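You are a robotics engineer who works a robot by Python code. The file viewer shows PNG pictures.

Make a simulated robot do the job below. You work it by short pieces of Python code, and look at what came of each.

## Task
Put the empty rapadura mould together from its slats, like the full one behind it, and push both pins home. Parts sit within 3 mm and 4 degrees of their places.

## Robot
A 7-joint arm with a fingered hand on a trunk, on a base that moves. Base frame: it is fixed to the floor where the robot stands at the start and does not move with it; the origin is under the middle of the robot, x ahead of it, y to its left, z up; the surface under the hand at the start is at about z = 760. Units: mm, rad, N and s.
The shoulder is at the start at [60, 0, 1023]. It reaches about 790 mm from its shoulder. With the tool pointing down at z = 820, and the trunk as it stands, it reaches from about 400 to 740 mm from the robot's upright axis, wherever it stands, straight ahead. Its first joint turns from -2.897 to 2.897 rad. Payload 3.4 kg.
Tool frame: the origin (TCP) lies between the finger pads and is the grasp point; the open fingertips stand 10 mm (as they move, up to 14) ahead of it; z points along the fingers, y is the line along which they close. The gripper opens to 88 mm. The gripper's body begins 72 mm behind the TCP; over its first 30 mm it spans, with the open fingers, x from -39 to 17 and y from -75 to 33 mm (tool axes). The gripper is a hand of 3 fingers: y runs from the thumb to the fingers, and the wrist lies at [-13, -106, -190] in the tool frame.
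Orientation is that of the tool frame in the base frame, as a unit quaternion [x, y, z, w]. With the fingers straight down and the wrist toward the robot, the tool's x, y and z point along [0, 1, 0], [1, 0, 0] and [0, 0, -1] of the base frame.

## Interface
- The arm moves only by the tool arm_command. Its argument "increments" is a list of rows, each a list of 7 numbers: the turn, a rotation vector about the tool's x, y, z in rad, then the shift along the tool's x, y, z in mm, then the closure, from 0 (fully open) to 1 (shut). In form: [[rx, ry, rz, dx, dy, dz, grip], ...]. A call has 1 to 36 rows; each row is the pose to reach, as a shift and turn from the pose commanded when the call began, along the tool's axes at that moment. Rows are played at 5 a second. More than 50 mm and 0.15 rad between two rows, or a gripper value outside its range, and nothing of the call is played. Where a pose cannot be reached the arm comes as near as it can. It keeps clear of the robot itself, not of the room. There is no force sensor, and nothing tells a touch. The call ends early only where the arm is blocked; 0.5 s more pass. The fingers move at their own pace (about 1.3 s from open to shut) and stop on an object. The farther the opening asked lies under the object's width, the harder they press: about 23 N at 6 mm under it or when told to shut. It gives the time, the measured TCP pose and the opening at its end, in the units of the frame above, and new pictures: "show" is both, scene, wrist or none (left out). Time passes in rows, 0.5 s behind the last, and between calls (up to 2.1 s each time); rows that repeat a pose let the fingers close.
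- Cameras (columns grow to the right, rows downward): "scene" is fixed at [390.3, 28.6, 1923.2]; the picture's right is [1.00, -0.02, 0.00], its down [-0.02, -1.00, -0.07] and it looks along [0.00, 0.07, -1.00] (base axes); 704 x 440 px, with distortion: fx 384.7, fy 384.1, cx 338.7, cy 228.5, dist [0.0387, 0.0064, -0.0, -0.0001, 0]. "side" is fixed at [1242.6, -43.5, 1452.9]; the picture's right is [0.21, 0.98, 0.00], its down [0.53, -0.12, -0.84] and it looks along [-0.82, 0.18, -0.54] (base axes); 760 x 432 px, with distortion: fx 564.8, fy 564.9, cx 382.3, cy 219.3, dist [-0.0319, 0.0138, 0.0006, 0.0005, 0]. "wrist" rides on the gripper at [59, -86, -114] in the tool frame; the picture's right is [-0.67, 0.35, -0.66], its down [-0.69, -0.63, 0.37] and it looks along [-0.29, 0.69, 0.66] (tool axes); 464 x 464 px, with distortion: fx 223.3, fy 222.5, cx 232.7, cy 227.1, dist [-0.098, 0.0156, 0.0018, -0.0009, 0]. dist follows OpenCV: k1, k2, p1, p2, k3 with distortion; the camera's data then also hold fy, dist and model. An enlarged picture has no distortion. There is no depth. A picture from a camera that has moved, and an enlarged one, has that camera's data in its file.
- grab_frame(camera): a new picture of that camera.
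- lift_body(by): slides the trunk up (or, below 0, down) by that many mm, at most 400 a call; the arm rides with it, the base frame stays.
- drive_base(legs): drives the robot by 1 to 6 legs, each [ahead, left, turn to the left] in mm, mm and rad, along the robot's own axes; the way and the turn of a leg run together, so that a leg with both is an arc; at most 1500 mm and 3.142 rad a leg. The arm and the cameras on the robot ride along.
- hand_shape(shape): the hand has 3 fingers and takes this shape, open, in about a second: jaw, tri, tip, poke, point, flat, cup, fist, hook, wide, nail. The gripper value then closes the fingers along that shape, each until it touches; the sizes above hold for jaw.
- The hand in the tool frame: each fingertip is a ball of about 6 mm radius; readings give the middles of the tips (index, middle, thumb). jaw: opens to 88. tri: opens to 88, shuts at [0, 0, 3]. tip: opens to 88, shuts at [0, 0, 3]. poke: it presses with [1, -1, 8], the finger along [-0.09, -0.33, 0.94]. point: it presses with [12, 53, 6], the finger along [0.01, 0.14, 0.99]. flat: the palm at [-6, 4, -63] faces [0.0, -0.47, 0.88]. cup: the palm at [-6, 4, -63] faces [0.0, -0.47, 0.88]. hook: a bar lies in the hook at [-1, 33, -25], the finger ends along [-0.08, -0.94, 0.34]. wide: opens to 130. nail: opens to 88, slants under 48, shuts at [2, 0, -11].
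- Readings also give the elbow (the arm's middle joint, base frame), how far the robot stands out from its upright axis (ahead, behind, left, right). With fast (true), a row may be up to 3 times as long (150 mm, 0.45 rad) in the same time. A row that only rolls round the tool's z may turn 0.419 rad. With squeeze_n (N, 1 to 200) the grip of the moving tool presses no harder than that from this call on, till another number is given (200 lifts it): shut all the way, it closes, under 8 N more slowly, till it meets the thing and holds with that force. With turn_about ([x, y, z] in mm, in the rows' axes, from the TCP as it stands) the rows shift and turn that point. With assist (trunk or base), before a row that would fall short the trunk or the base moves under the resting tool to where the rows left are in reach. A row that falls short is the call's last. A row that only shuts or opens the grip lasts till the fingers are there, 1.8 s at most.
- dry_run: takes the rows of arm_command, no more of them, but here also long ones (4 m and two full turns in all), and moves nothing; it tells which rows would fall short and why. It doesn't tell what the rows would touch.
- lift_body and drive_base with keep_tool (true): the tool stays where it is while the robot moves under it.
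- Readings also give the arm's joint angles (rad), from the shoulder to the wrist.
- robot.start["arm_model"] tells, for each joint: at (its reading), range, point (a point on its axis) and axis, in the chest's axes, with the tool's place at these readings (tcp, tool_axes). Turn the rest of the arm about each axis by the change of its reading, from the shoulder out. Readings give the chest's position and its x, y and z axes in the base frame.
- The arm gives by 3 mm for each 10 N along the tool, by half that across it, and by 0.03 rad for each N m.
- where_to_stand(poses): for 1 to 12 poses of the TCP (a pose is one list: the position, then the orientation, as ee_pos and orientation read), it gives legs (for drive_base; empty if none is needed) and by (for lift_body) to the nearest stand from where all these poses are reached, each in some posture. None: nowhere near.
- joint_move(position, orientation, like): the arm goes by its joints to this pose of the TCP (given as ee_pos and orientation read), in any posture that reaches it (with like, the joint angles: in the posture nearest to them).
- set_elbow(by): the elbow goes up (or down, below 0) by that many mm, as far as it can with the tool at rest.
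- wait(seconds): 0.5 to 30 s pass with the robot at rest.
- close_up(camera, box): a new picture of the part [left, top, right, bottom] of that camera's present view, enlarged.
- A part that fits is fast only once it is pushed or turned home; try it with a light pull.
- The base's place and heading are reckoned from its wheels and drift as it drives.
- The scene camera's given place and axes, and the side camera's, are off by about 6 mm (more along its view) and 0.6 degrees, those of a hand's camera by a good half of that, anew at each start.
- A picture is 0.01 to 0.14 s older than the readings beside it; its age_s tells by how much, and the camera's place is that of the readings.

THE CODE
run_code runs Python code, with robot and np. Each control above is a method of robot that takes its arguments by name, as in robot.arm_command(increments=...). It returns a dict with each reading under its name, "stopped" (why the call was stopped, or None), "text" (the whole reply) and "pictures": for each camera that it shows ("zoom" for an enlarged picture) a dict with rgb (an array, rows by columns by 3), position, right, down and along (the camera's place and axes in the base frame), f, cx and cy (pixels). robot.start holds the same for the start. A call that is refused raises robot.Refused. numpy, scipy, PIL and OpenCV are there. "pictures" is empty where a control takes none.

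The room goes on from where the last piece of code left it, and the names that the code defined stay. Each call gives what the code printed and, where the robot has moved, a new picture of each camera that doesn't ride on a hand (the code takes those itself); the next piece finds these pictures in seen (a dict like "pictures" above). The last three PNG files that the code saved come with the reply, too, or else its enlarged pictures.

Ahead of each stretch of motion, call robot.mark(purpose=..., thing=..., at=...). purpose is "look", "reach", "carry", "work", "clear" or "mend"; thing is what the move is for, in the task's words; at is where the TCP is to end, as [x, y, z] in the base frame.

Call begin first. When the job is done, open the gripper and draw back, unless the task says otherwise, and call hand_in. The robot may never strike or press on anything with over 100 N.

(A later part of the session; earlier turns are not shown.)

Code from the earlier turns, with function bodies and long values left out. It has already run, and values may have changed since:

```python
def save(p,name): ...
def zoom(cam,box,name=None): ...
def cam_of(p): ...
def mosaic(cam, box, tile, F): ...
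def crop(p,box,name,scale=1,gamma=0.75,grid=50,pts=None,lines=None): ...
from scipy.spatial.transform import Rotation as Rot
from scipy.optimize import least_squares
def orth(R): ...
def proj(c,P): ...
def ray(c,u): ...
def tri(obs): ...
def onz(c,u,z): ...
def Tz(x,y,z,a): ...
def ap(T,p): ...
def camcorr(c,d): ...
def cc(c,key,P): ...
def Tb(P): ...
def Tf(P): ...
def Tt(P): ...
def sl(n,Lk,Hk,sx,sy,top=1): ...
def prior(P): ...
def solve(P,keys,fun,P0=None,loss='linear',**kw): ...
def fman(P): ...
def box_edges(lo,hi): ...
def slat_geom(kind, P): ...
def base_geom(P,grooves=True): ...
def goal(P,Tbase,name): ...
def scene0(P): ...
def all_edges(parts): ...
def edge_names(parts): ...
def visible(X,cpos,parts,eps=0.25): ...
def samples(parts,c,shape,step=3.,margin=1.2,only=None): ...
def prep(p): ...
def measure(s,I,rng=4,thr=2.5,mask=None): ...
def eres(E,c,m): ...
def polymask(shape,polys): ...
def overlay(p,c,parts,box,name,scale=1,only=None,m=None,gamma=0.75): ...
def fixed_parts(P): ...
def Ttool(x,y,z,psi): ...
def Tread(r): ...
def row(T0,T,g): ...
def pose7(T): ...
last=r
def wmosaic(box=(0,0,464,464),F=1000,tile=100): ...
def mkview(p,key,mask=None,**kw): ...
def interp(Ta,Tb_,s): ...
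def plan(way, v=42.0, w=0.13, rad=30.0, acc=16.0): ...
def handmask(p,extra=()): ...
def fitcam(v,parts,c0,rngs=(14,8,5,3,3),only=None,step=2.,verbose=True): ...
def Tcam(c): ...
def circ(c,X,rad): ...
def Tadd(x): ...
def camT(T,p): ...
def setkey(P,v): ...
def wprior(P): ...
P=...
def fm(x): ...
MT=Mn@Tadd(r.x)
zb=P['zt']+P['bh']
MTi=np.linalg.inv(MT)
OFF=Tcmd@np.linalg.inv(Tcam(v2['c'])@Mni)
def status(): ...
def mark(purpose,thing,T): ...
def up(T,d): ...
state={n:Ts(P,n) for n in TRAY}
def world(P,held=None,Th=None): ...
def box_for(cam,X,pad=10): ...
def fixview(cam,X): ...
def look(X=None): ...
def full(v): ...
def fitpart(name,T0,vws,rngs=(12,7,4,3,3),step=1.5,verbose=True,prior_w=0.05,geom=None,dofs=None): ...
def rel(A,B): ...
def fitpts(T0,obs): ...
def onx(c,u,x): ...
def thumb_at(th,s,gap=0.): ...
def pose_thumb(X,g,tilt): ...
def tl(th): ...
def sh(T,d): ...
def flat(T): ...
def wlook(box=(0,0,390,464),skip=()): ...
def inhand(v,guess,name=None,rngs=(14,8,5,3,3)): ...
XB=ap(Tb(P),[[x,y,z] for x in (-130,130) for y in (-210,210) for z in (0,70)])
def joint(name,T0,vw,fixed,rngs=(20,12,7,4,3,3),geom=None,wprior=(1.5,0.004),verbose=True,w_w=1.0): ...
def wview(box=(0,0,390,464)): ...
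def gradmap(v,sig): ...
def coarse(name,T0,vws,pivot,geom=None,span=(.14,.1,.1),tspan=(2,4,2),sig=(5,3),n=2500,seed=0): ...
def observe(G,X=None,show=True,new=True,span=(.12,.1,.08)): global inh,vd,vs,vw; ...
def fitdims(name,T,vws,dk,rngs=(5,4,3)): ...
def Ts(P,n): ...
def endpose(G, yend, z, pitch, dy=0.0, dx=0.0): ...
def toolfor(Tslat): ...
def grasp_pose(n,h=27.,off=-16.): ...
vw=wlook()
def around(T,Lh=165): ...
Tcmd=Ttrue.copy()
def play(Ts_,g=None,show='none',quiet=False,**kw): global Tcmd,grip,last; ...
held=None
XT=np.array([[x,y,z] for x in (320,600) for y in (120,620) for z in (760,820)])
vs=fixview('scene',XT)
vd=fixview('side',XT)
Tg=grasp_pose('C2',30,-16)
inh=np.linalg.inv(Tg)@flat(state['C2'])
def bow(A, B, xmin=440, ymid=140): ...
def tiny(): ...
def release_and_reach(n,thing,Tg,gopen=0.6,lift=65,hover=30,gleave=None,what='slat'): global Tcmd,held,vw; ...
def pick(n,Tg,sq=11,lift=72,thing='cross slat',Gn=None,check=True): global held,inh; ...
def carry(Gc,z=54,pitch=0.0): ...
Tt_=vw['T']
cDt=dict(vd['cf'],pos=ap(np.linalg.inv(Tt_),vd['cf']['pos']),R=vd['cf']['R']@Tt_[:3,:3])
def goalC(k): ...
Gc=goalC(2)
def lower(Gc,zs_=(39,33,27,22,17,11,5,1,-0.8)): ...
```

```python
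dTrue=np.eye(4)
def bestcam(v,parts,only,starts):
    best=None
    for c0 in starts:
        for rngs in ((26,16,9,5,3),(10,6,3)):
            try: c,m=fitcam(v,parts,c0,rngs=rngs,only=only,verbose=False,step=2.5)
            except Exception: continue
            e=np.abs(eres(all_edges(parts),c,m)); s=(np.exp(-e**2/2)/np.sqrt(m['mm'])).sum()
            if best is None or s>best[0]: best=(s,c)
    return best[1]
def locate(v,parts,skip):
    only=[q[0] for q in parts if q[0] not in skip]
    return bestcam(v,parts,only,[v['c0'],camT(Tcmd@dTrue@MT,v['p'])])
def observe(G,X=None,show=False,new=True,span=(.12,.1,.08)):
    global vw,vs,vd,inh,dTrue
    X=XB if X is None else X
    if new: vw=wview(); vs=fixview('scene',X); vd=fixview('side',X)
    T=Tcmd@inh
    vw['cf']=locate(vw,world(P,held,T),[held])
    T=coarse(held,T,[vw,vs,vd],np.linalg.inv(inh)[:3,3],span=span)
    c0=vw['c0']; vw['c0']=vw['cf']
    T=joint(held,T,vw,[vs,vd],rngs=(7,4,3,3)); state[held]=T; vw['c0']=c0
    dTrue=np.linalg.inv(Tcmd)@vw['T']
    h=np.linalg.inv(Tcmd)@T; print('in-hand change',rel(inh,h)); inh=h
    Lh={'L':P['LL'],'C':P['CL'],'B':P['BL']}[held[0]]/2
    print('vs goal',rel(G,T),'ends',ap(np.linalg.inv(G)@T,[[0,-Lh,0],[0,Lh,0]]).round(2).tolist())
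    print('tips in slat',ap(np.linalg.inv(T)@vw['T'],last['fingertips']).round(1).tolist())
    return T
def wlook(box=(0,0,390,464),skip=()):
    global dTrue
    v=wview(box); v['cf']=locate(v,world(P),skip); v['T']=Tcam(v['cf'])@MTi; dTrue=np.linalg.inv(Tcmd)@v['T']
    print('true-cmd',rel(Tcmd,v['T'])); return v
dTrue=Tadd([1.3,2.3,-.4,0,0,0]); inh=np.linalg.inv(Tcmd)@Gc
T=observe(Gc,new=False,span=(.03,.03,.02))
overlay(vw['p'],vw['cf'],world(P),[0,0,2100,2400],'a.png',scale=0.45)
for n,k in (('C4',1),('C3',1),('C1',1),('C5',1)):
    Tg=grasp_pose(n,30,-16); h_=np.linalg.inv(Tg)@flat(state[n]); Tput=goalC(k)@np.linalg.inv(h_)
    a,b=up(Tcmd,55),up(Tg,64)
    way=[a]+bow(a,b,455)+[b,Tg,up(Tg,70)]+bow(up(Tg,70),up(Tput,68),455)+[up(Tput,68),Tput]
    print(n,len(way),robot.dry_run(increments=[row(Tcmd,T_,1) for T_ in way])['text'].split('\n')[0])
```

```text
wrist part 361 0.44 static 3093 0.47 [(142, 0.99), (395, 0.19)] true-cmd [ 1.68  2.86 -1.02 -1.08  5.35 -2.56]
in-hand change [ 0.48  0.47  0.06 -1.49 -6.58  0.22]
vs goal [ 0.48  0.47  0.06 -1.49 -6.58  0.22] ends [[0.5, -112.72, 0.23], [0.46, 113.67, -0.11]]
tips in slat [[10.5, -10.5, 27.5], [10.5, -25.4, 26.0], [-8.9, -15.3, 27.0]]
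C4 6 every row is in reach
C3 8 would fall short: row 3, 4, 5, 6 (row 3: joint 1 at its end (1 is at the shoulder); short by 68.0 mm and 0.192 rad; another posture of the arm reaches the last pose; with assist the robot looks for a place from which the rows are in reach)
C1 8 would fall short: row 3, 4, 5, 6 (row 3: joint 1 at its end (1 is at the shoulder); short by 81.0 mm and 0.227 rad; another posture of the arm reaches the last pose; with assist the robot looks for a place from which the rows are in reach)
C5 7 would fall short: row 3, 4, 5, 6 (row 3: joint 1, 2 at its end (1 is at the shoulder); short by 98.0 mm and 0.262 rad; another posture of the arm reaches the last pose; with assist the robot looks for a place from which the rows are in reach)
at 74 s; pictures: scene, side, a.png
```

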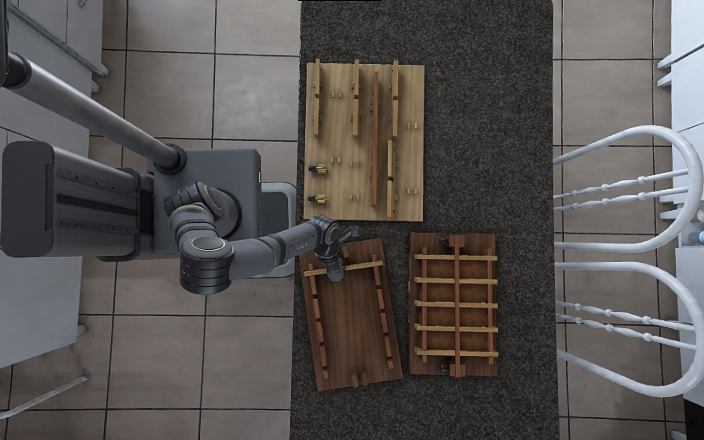

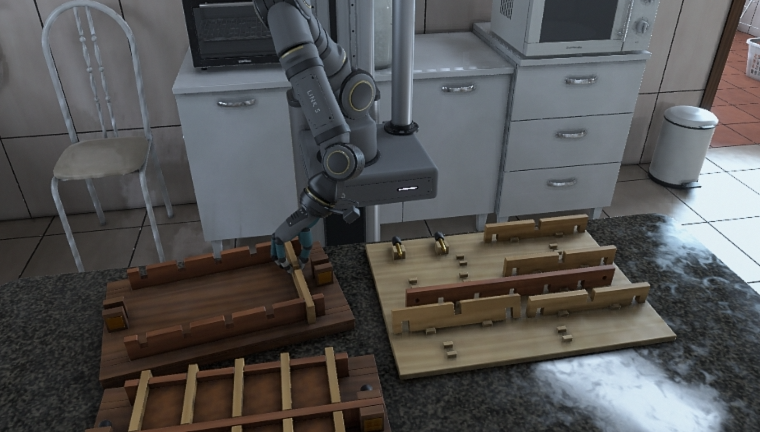

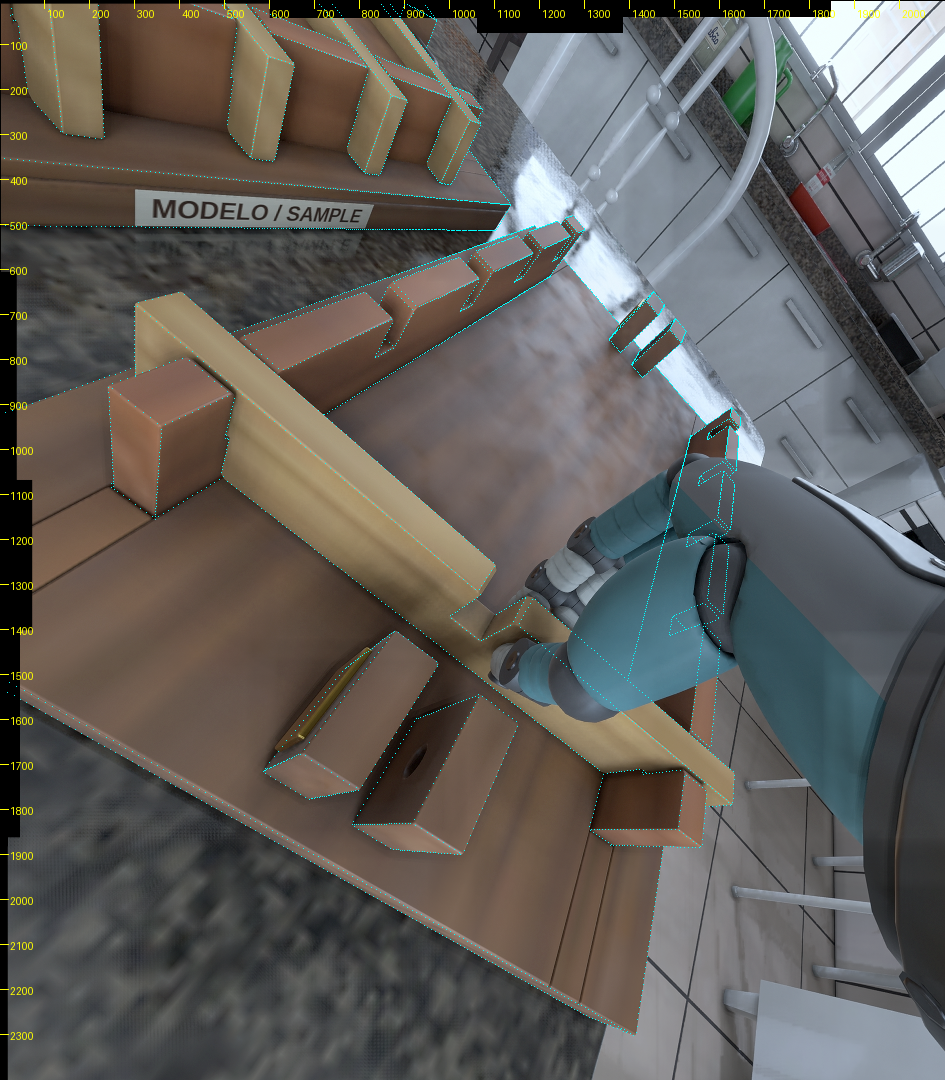

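```python
AM=robot.start['arm_model']; q0=np.array(AM['at']); AP=np.array(AM['point']); AA=np.array(AM['axis']); AA/=np.linalg.norm(AA,axis=1)[:,None]; RG=np.array(AM['range'])
T0a=np.eye(4); T0a[:3,:3]=orth(np.array(AM['tool_axes']).T); T0a[:3,3]=AM['tcp']
CH=np.eye(4); CH[:3,3]=[-0.3,140,1022.5]; CH=OFF@CH
def fk(q,pts=False):
    T=np.eye(4); J=[]
    for i in range(7):
        J.append(ap(CH@T,AP[i])); R=Rot.from_rotvec(AA[i]*(q[i]-q0[i])).as_matrix(); M=np.eye(4); M[:3,:3]=R; M[:3,3]=AP[i]-R@AP[i]; T=T@M
    return (CH@T@T0a,np.array(J)) if pts else CH@T@T0a
print(rel(Tcmd,fk(last['joint angles'])))
def ik(T,qi,w=0.3):
    qi=np.array(qi,float)
    r=least_squares(lambda q:np.r_[rel(T,fk(q))*[1,1,1,.3,.3,.3],(q-qi)*w],np.clip(qi,RG[:,0]+1e-3,RG[:,1]-1e-3),bounds=(RG[:,0],RG[:,1])); return r.x,np.abs(r.fun[:6]).max()
state[held]=T
qa,_=ik(up(Tcmd,85),last['joint angles'])
for n in ('C3','C1'):
    Tg=grasp_pose(n,30,-16)
    qb,e=ik(up(Tg,95),[-0.9,0.7,-0.1,1.4,-0.3,0.5,0.9]); print(n,qa,qb,e)
    for s in np.linspace(0,1,11):
        Tq,J=fk(qa+(qb-qa)*s,True); print(round(s,1),Tq[:3,3].round(0),'z axis',Tq[:3,2],'elbow',J[3].round(0),'wrist',J[5].round(0))
tiny()
```

```text
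[ 0.05  1.6  -0.84  0.46  3.01 -0.84]
C3 [-1.8  -0.28 -1.92  2.25 -1.19  0.98  2.14] [-1.13  0.54 -0.37  1.65 -0.53  0.61  1.27] 0.0004909391607946286
0.0 [392. -12. 894.] z axis [ 0.05 -0.01 -1.  ] elbow [ 108.   77. 1268.] wrist [ 358.   94. 1081.]
0.1 [427.  16. 933.] z axis [ 0.13 -0.02 -0.99] elbow [ 100.   99. 1274.] wrist [ 368.  120. 1115.]
0.2 [456.  53. 968.] z axis [ 0.18 -0.03 -0.98] elbow [  95.  122. 1279.] wrist [ 374.  153. 1142.]
0.3 [480.  97. 995.] z axis [ 0.22 -0.04 -0.97] elbow [  92.  146. 1281.] wrist [ 378.  191. 1163.]
0.4 [ 497.  148. 1012.] z axis [ 0.25 -0.04 -0.97] elbow [  92.  171. 1280.] wrist [ 379.  233. 1174.]
0.5 [ 508.  203. 1017.] z axis [ 0.25 -0.04 -0.97] elbow [  94.  194. 1276.] wrist [ 379.  276. 1177.]
0.6 [ 512.  261. 1010.] z axis [ 0.24 -0.04 -0.97] elbow [  99.  217. 1271.] wrist [ 377.  319. 1170.]
0.7 [510. 319. 992.] z axis [ 0.2  -0.04 -0.98] elbow [ 106.  239. 1262.] wrist [ 373.  362. 1156.]
0.8 [500. 375. 964.] z axis [ 0.15 -0.03 -0.99] elbow [ 116.  258. 1252.] wrist [ 368.  401. 1136.]
0.9 [482. 428. 930.] z axis [ 0.08 -0.02 -1.  ] elbow [ 127.  275. 1240.] wrist [ 360.  437. 1110.]
1.0 [457. 477. 893.] z axis [-0. -0. -1.] elbow [ 139.  290. 1226.] wrist [ 351.  469. 1083.]
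C1 [-1.8  -0.28 -1.92  2.25 -1.19  0.98  2.14] [-1.28  0.31 -0.23  1.97 -0.81  0.73  1.69] 0.0008820475438153043
0.0 [392. -12. 894.] z axis [ 0.05 -0.01 -1.  ] elbow [ 108.   77. 1268.] wrist [ 358.   94. 1081.]
0.1 [422.  27. 923.] z axis [ 0.12 -0.01 -0.99] elbow [ 102.   94. 1273.] wrist [ 363.  129. 1106.]
0.2 [445.  71. 948.] z axis [ 0.17 -0.01 -0.99] elbow [  97.  113. 1277.] wrist [ 364.  168. 1125.]
0.3 [461. 121. 967.] z axis [ 0.2  -0.01 -0.98] elbow [  93.  131. 1280.] wrist [ 361.  209. 1139.]
0.4 [468. 175. 978.] z axis [ 0.22 -0.01 -0.98] elbow [  90.  150. 1281.] wrist [ 354.  252. 1147.]
0.5 [468. 230. 982.] z axis [ 0.22 -0.   -0.97] elbow [  89.  170. 1280.] wrist [ 342.  295. 1148.]
0.6 [459. 286. 976.] z axis [ 0.21  0.   -0.98] elbow [  88.  188. 1278.] wrist [ 328.  336. 1143.]
0.7 [442. 341. 963.] z axis [ 0.18  0.01 -0.98] elbow [  89.  206. 1275.] wrist [ 309.  376. 1132.]
0.8 [417. 393. 944.] z axis [ 0.13  0.01 -0.99] elbow [  91.  223. 1270.] wrist [ 288.  413. 1118.]
0.9 [383. 440. 920.] z axis [ 0.07  0.01 -1.  ] elbow [  94.  239. 1264.] wrist [ 263.  445. 1101.]
1.0 [341. 482. 893.] z axis [-0. -0. -1.] elbow [  98.  254. 1258.] wrist [ 235.  474. 1083.]
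at 74 s; pictures: t.png
```

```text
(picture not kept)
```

```python
def jmove(T,like):
    global Tcmd,last,dTrue
    p=pose7(np.linalg.inv(OFF)@T)
    last=robot.joint_move(position=p[:3],orientation=p[3:],like=[float(v) for v in like]); Tcmd=T.copy(); dTrue=np.eye(4)
    if last['stopped']: raise RuntimeError(last['text'])
    status()
mark('clear','cross slat',up(Tcmd,72))
play([Tcmd],g=0.8,quiet=True); held=None
path=plan([up(Tcmd,72)],v=25,acc=10); play(path,g=[.8,.8]+[.6]*(len(path)-2))
Tg=grasp_pose('C3',28,-16)
mark('reach','cross slat',Tg)
jmove(up(Tg,85),[-1.05,0.56,-0.25,1.65,-0.6,0.62,1.3])
play(plan([up(Tg,30)],v=25,acc=10))
vw=wlook(); Tcmd=vw['T'].copy(); dTrue=np.eye(4)
print('tips in slat',ap(np.linalg.inv(state['C3'])@vw['T'],last['fingertips']).round(1).tolist())
overlay(vw['p'],vw['cf'],world(P),[0,0,2100,2400],'a.png',scale=0.4)
```

```text
t 77.0 pos [390.78 -12.04 880.45] err [-0.97 -0.27 -0.29] rot mrad [ 1.1  3.9 -0.4] w 32.6 tips [[5.2, 23.1, 4.0], [-9.0, 24.2, 3.9], [-0.2, -24.0, 3.4]] q [-1.854, -0.332, -1.967, 2.257, -1.253, 0.993, 2.192]
t 79.9 pos [456.8  476.52 881.13] err [-0.66 -0.93  0.03] rot mrad [-5.   1.  -1.5] w 32.6 tips [[5.2, 23.1, 4.0], [-9.0, 24.2, 3.9], [-0.2, -24.0, 3.4]] q [-1.084, 0.559, -0.323, 1.665, -0.593, 0.593, 1.323]
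t 81.2 pos [457.35 477.96 827.13] err [-0.11  0.5   1.03] rot mrad [-5.   1.  -1.5] w 32.6 tips [[5.2, 23.1, 4.0], [-9.0, 24.2, 3.9], [-0.2, -24.0, 3.4]] q [-1.087, 0.679, -0.326, 1.679, -0.674, 0.487, 1.463]
true-cmd [ 1.09 -1.26  1.   -0.42 -1.97 -0.81]
tips in slat [[21.6, -9.7, 53.1], [22.7, -23.9, 53.2], [-25.5, -15.2, 53.4]]
at 81 s; pictures: scene, side, a.png
```

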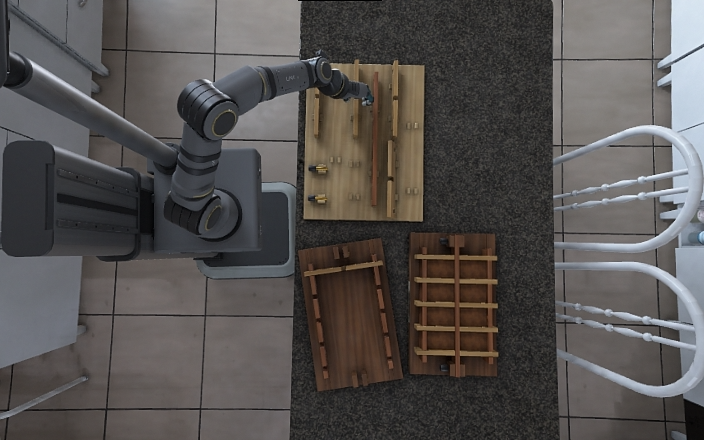

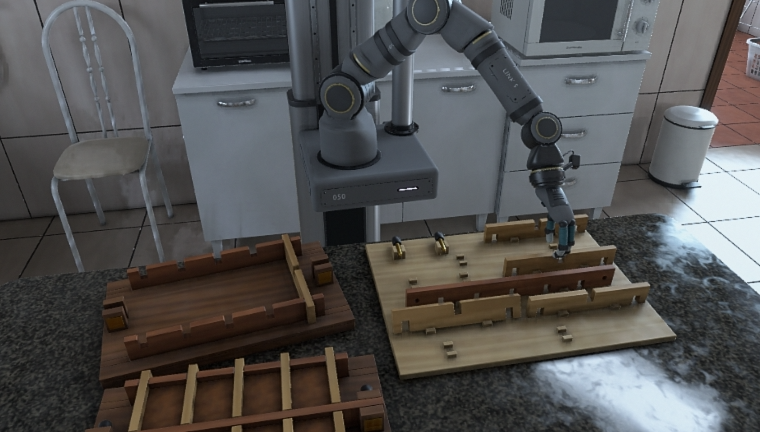

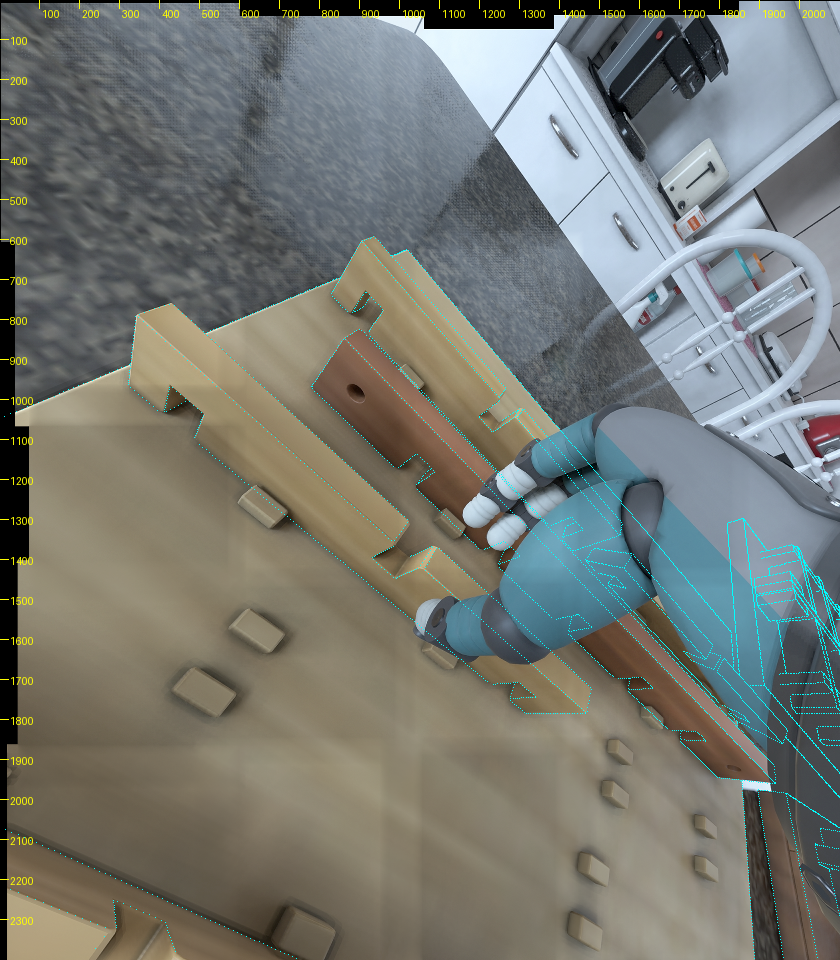

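```python
Gc=goalC(1)
T=pick('C3',sh(Tg,[0.3,0,0]),Gn=Gc)
carry(Gc,z=52)
T=observe(Gc)
overlay(vw['p'],vw['cf'],world(P),[0,0,2100,2400],'a.png',scale=0.4)
overlay(vd['p'],vd['cf'],world(P),[600,0,1800,900],'c.png',scale=0.8)
```

```text
t 84.1 pos [459.62 476.27 796.42] err [ 1.86 -1.18  0.33] rot mrad [-6.4 -0.4 -1.5] w 4.4 tips [[4.3, 8.3, 4.2], [-8.8, 7.8, 3.3], [-0.2, -12.7, 2.7]] q [-1.103, 0.759, -0.354, 1.672, -0.689, 0.424, 1.52]
t 85.9 pos [458.99 477.52 870.73] err [1.23 0.07 2.63] rot mrad [-5.   1.  -1.5] w 4.4 tips [[3.5, 7.8, 4.3], [-8.8, 7.8, 3.3], [-0.2, -12.7, 2.7]] q [-1.058, 0.579, -0.293, 1.667, -0.634, 0.576, 1.363]
wrist part 405 0.46 static 1527 0.45 [(183, 0.26), (565, 0.39)] true-cmd [ 0.47  0.18 -0.05 -1.82 -2.27 -0.61]
in-hand change [ -1.06   0.85   0.65  -1.89 -14.13  -3.89]
vs goal [-1.06  0.85  0.69 -2.25 -9.68 -3.88] ends [[-1.5, -112.34, 0.94], [-0.62, 114.04, 0.44]]
tips in slat [[9.6, -12.9, 22.9], [9.7, -25.2, 23.9], [-10.9, -16.7, 24.7]]
rows 18
t 89.9 pos [399.71 -82.35 858.49] err [-0.33 -1.34 -1.  ] rot mrad [ 0.9  0.6 -0.6] w 4.4 tips [[3.7, 7.1, 3.7], [-8.8, 7.8, 3.3], [-0.2, -12.7, 2.7]] q [-0.374, 0.433, -0.843, 2.107, -0.527, 0.471, 1.52]
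wrist part 447 0.59 static 2761 0.52 [(360, 0.6), (362, 0.58)] true-cmd [2.12 4.48 0.66 0.52 0.62 0.17]
in-hand change [  3.89   1.14  -0.93 -23.3   14.23   4.02]
vs goal [  3.89   1.14  51.07 -23.3   14.23   4.02] ends [[4.36, -112.02, 53.7], [3.42, 114.3, 48.43]]
tips in slat [[8.9, -12.7, 23.6], [9.6, -25.2, 23.6], [-10.9, -16.7, 24.4]]
at 90 s; pictures: scene, side, a.png, c.png
```

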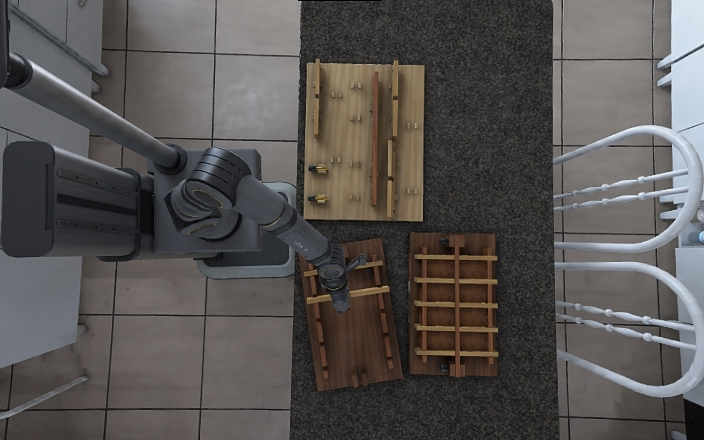

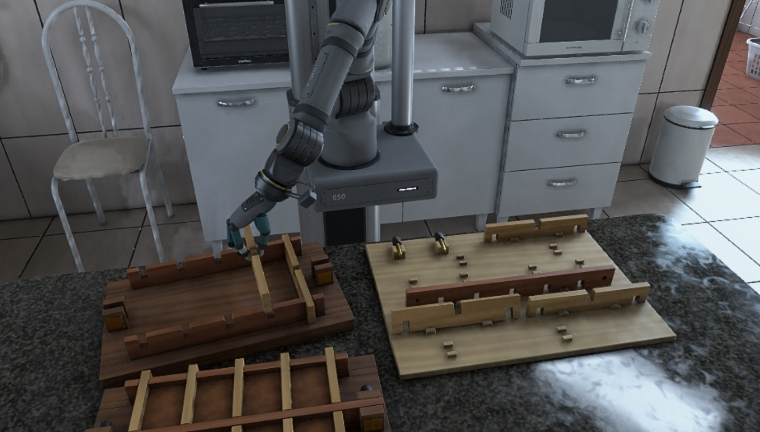

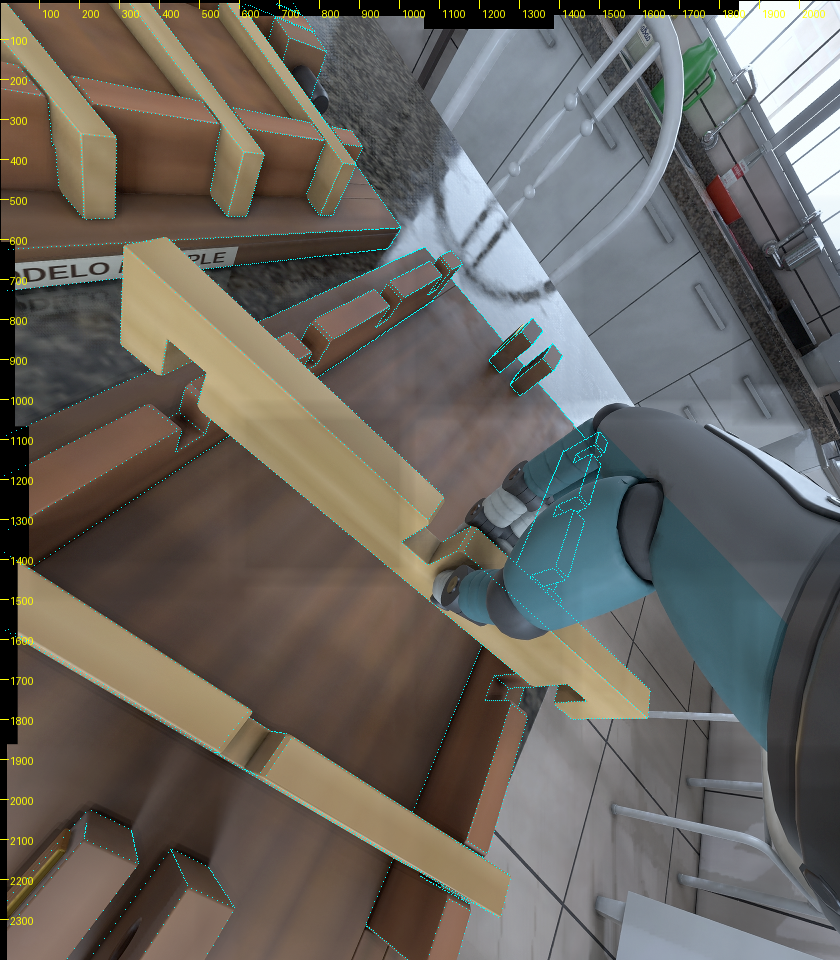

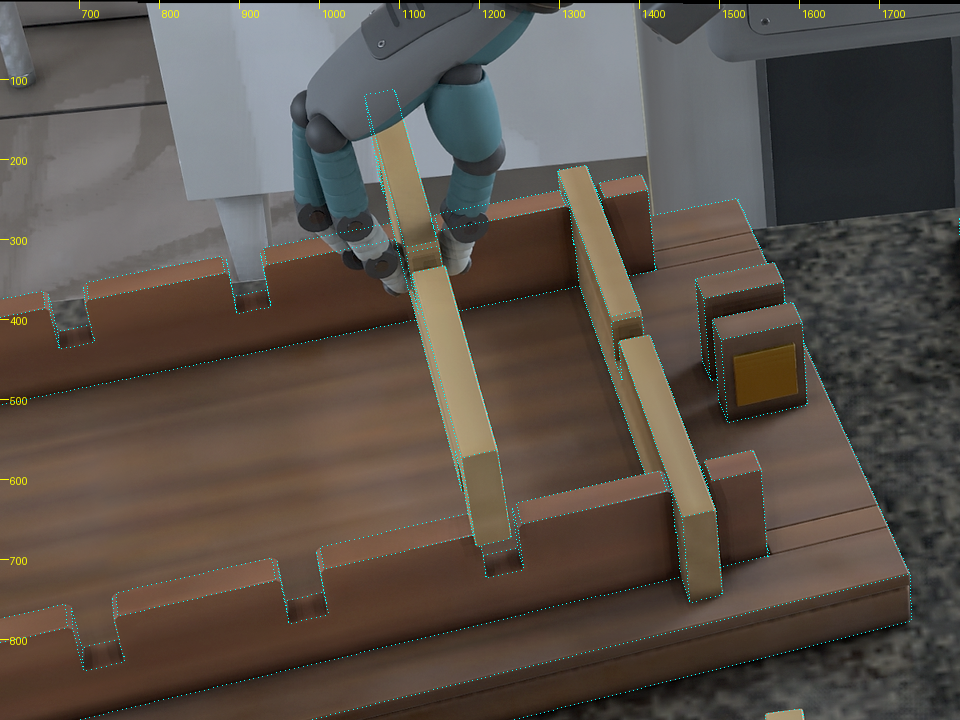

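```python
def seatC(Gc):
    play(plan([toolfor(up(Gc,43))],v=6,w=0.025,acc=3))
    T=observe(Gc,span=(.05,.05,.05))
    e=ap(np.linalg.inv(Gc)@T,[[0,-P['g'],0],[0,P['g'],0]]); r_=rel(Gc,T)
    if np.abs(e[:,0]).max()<1.3 and abs(r_[1])<1.3 and abs(r_[4])<25 and abs(r_[3])<20:
        lower(Gc); T=observe(Gc,span=(.04,.04,.03))
    else: print('NOT LOWERED')
    overlay(vw['p'],vw['cf'],world(P),[0,0,2100,2400],'a.png',scale=0.4)
    overlay(vd['p'],vd['cf'],world(P),[150,0,1800,1150],'c.png',scale=0.7)
    return T
T=seatC(Gc)
```

```text
t 90.8 pos [398.82 -78.04 850.4 ] err [ 1.06 -1.15 -0.56] rot mrad [-0.2 -1.4  1.2] w 4.4 tips [[3.7, 7.1, 3.7], [-8.8, 7.8, 3.3], [-0.2, -12.7, 2.7]] q [-0.429, 0.456, -0.885, 2.15, -0.559, 0.41, 1.599]
wrist part 448 0.6 static 2850 0.58 [(336, 0.59), (405, 0.69)] true-cmd [ 2.67  3.62  0.82 -1.38  3.08 -4.45]
in-hand change [-0.9   0.64 -0.13  1.87 -1.37  4.7 ]
vs goal [-0.9   0.64 42.87  1.87 -1.37  4.7 ] ends [[-0.37, -112.55, 42.65], [-1.43, 113.83, 43.08]]
tips in slat [[8.9, -12.8, 23.6], [9.6, -25.3, 23.7], [-10.9, -16.7, 24.4]]
NOT LOWERED
at 91 s; pictures: scene, side, a.png, c.png
```

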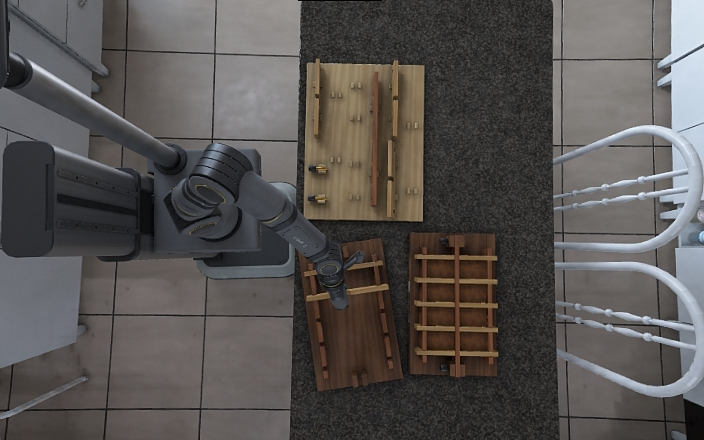

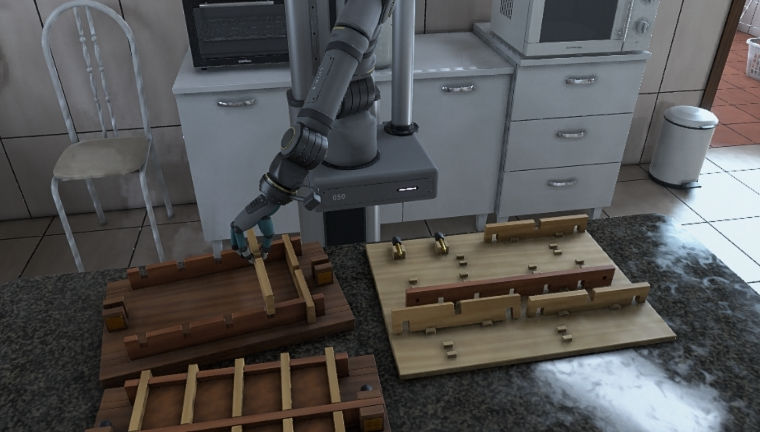

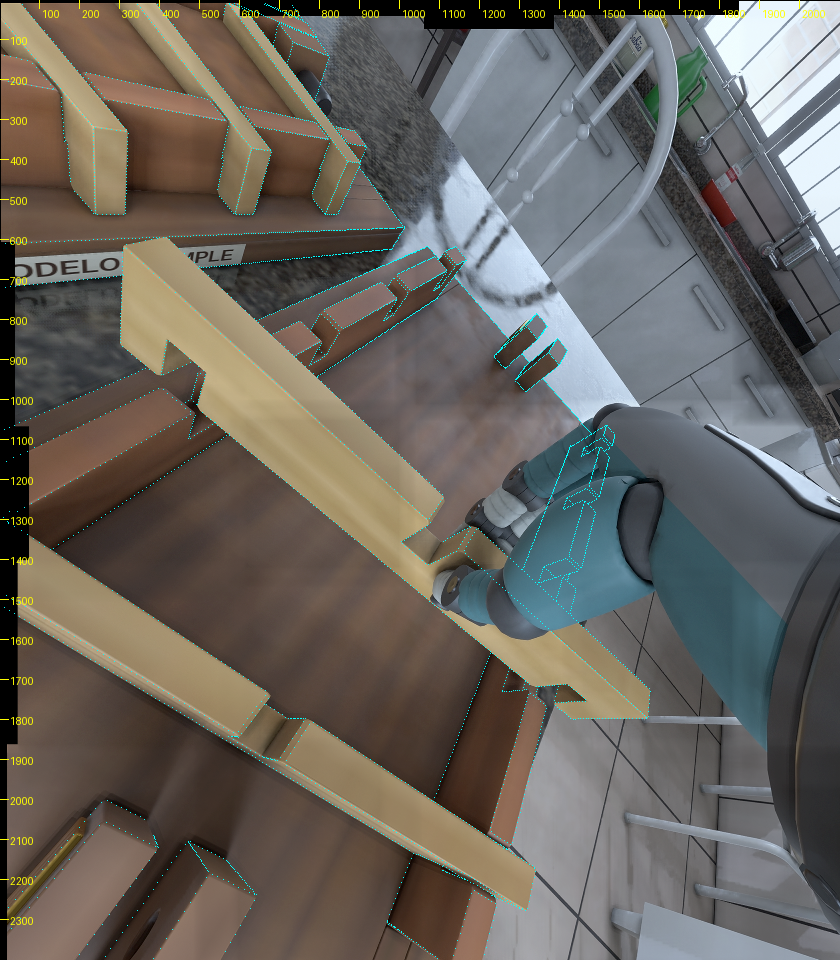

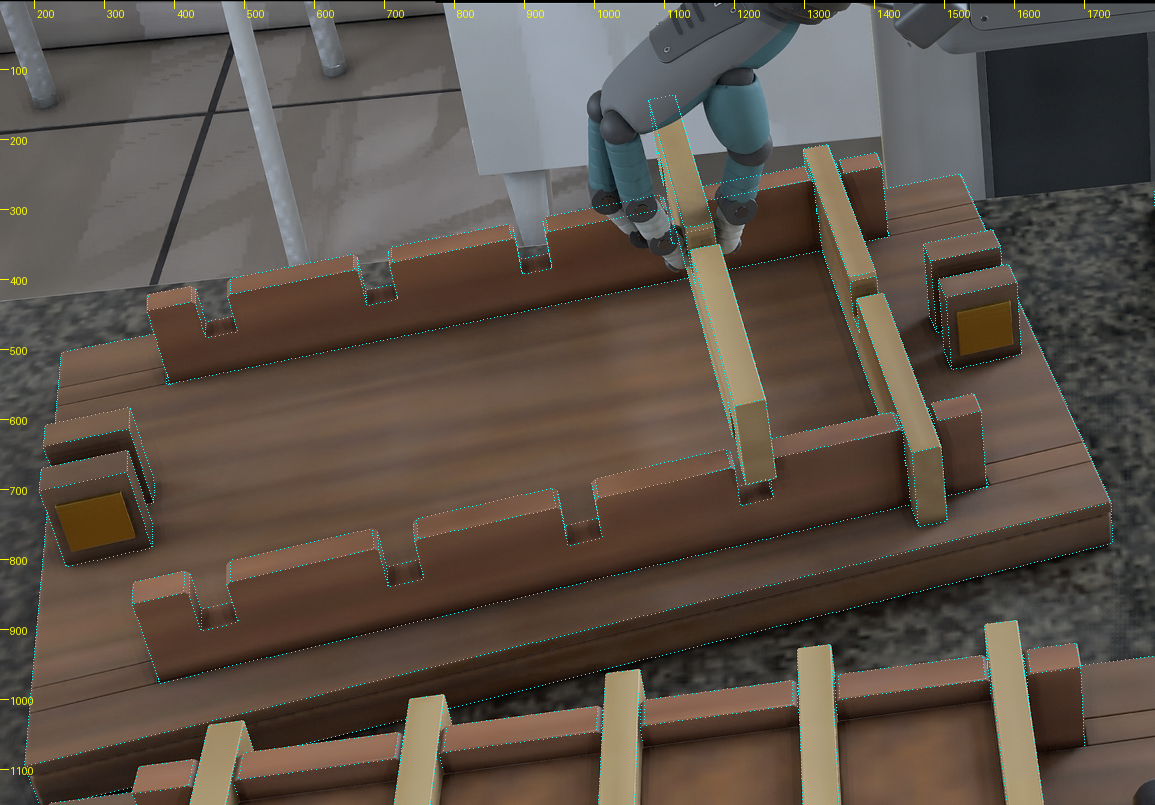

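```python
lower(Gc,(41,37,32,27,22,17,11,5,1,-0.8)); T=observe(Gc,span=(.04,.04,.03))
overlay(vd['p'],vd['cf'],world(P),[150,0,1800,1150],'c.png',scale=0.7)
for n,k in (('C4',0),('C1',0),('C5',0)):
    Tg=grasp_pose(n,30,-16); h_=np.linalg.inv(Tg)@flat(state[n]); Tput=goalC(k)@np.linalg.inv(h_)
    a,b=up(Tcmd,55),up(Tg,64)
    way=[a]+bow(a,b,455)+[b,Tg,up(Tg,70)]+bow(up(Tg,70),up(Tput,68),455)+[up(Tput,68),Tput]
    print(n,len(way),robot.dry_run(increments=[row(Tcmd,T_,1) for T_ in way])['text'].split('\n')[0])
vs_=fixview('scene',XT); vd_=fixview('side',XT)
state['C4']=fitpart('C4',state['C4'],[vs_,vd_],rngs=(7,4,3)); print(rel(Ts(P,'C4'),state['C4']))
overlay(vd_['p'],vd_['cf'],world(P),[100,100,1900,900],'b.png',scale=0.7)
```

```text
t 93.4 pos [399.28 -80.01 811.39] err [ 1.99 -2.21  4.06] rot mrad [-0.9 -9.4 -2. ] w 4.9 tips [[4.7, 7.9, 3.6], [-10.1, 7.9, 2.8], [1.2, -11.9, 2.5]] q [-0.387, 0.606, -0.84, 2.145, -0.513, 0.297, 1.655]
wrist part 377 0.64 static 2364 0.61 [(356, 0.49), (465, 0.72)] true-cmd [ 3.46  3.96 -3.53 -5.11  8.85  0.48]
in-hand change [  0.78   0.31  20.58   0.1   21.97 -39.63]
vs goal [  0.78   0.31  19.78   0.1   21.97 -39.63] ends [[-3.7, -112.8, 19.82], [5.27, 113.41, 19.74]]
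tips in slat [[9.6, -11.1, 7.8], [10.1, -25.9, 8.1], [-10.1, -15.3, 8.2]]
C4 6 every row is in reach
C1 8 every row is in reach
C5 6 every row is in reach
C4 fit [(507, np.float64(0.22)), (579, np.float64(0.22))]
[   1.8     0.15    2.75    1.15 -430.86   -0.32]
at 93 s; pictures: scene, side, c.png, b.png
```

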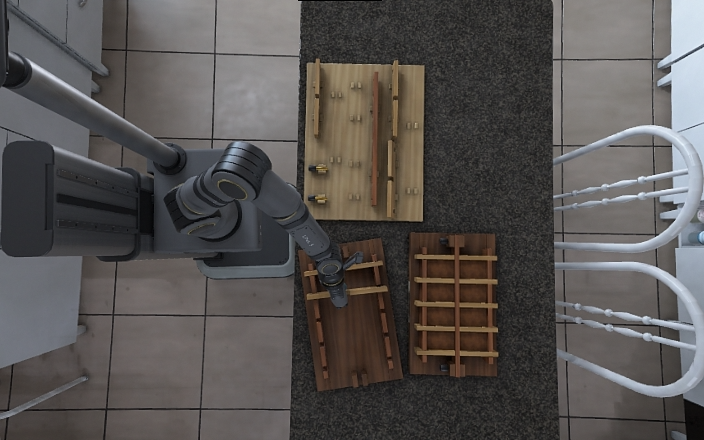

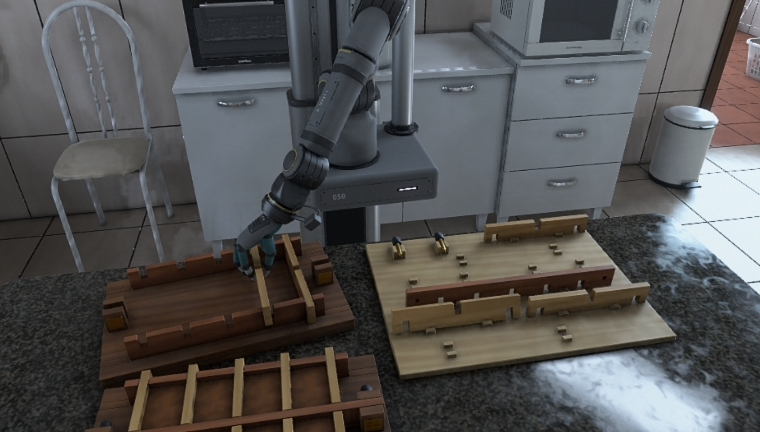

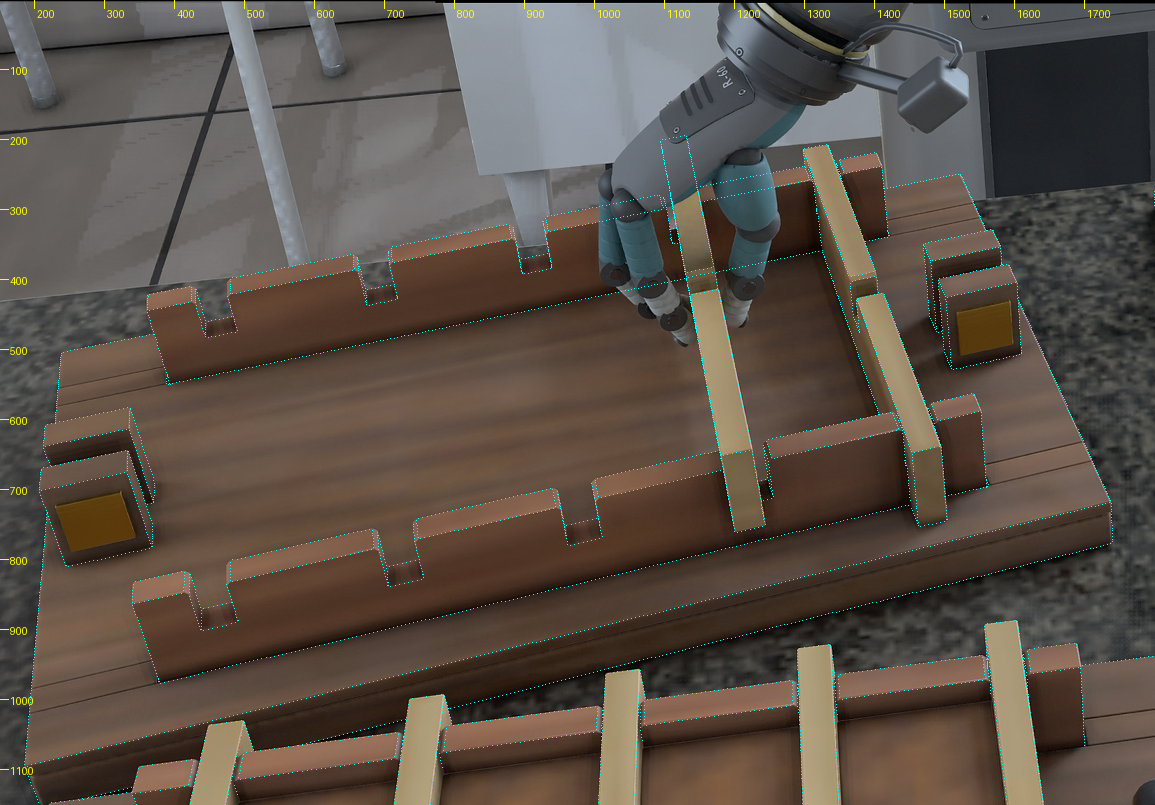

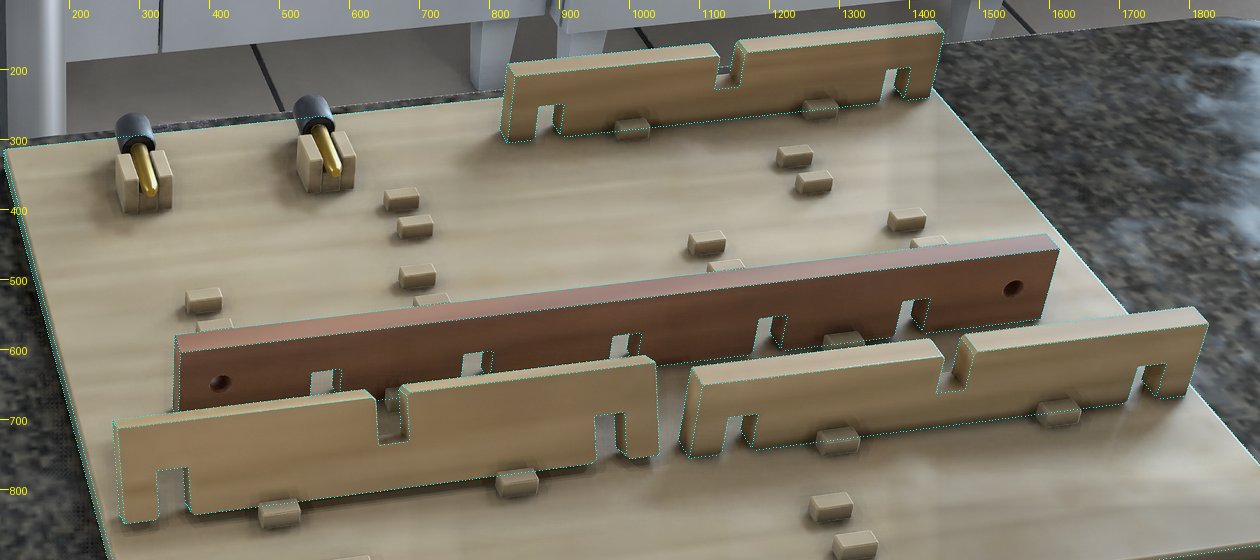

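```python
mark('mend','cross slat',up(Tcmd,6))
# unloaded in-hand pose: the arm is sprung up by about 4.3 mm
inh=np.linalg.inv(up(Tcmd,4.3))@state[held]
t1=up(Tcmd,5.5); t2=toolfor(up(Gc,22))
play([t1,interp(t1,t2,.5),t2])
T=observe(Gc,span=(.04,.04,.05))
overlay(vw['p'],vw['cf'],world(P),[0,0,2100,2400],'a.png',scale=0.4)
```

```text
t 94.5 pos [397.28 -78.01 815.5 ] err [ 0.43 -0.42  1.69] rot mrad [ 1.9  2.1 -1.9] w 3.9 tips [[7.1, 8.0, 4.3], [-9.3, 9.2, 4.3], [0.8, -11.0, 3.4]] q [-0.431, 0.6, -0.878, 2.169, -0.545, 0.272, 1.653]
wrist part 369 0.46 static 2185 0.68 [(357, 0.85), (357, 0.22)] true-cmd [ 2.85  3.58  0.36 -0.97 -0.61  1.32]
in-hand change [ -0.25  -0.72  -1.   -15.52  22.85  20.21]
vs goal [ -0.25  -0.72  21.   -15.52  22.85  20.21] ends [[2.06, -113.87, 22.73], [-2.56, 112.44, 19.27]]
tips in slat [[9.1, -8.8, 8.5], [10.6, -25.2, 8.0], [-9.8, -15.4, 8.2]]
at 95 s; pictures: scene, side, a.png
```

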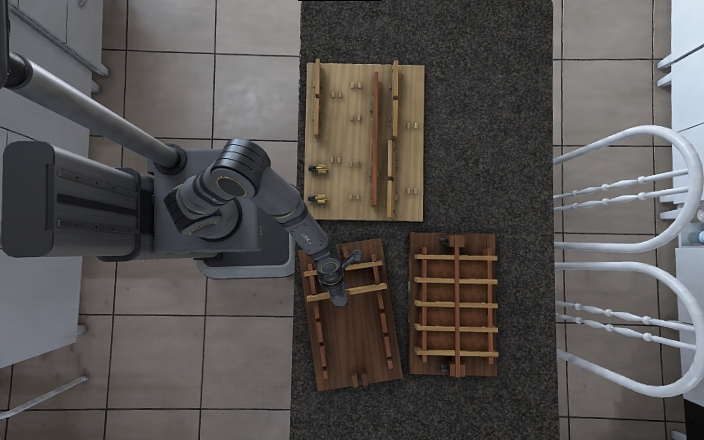

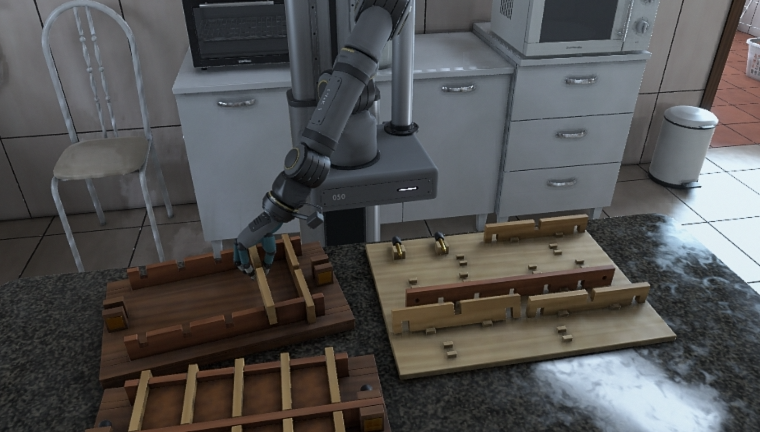

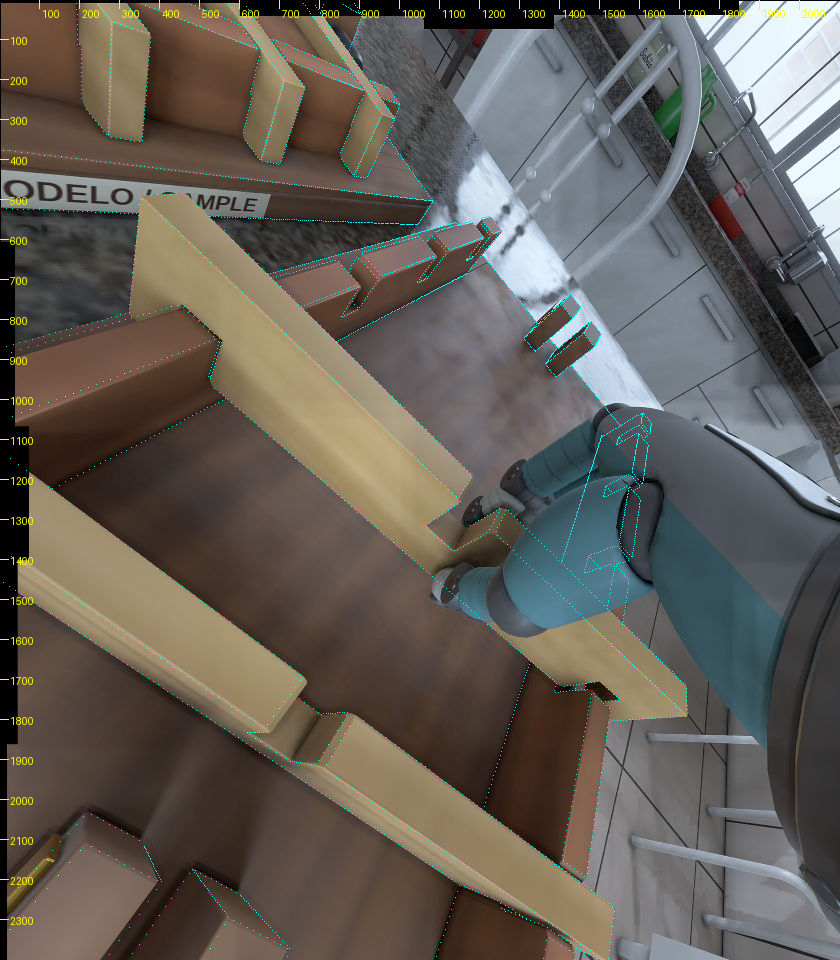

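```python
T2=fitpart(held,T,[vs,vd],rngs=(4,3)); print('fixed only',rel(Gc,T2))
for n,G_ in (('L1',goal(P,Tb(P),'Ln')),('L2',goal(P,Tb(P),'Lf')),('C2',goalC(2))):
    T_=fitpart(n,state[n],[vs,vd],rngs=(5,4,3),verbose=False); print(n,rel(G_,T_),'was',rel(G_,state[n]))
overlay(vw['p'],vw['cf'],world(P),[0,1500,1600,2460],'a.png',scale=0.8)
overlay(vd['p'],vd['cf'],world(P),[1000,150,1650,820],'c.png',scale=1.6)
overlay(vs['p'],vs['cf'],world(P),[80,80,680,520],'b.png',scale=1.8)
```

```text
C3 fit [(371, np.float64(0.48)), (361, np.float64(0.31))]
fixed only [ -0.14   1.68  23.27 -13.53  23.45  19.55]
L1 [-0.58  0.38  0.22 -0.41 -9.52  0.94] was [-0.4   0.45  0.12 -0.19  8.05  2.03]
L2 [  0.31  -0.29   0.27  -0.7  -33.89   0.65] was [ 0.07 -0.32  0.1  -0.06 -2.62 -1.68]
C2 [ 0.66  1.75  1.71  0.48 -3.1   0.19] was [ 0.48  0.47  0.06 -1.49 -6.58  0.22]
at 95 s; pictures: a.png, c.png, b.png
```

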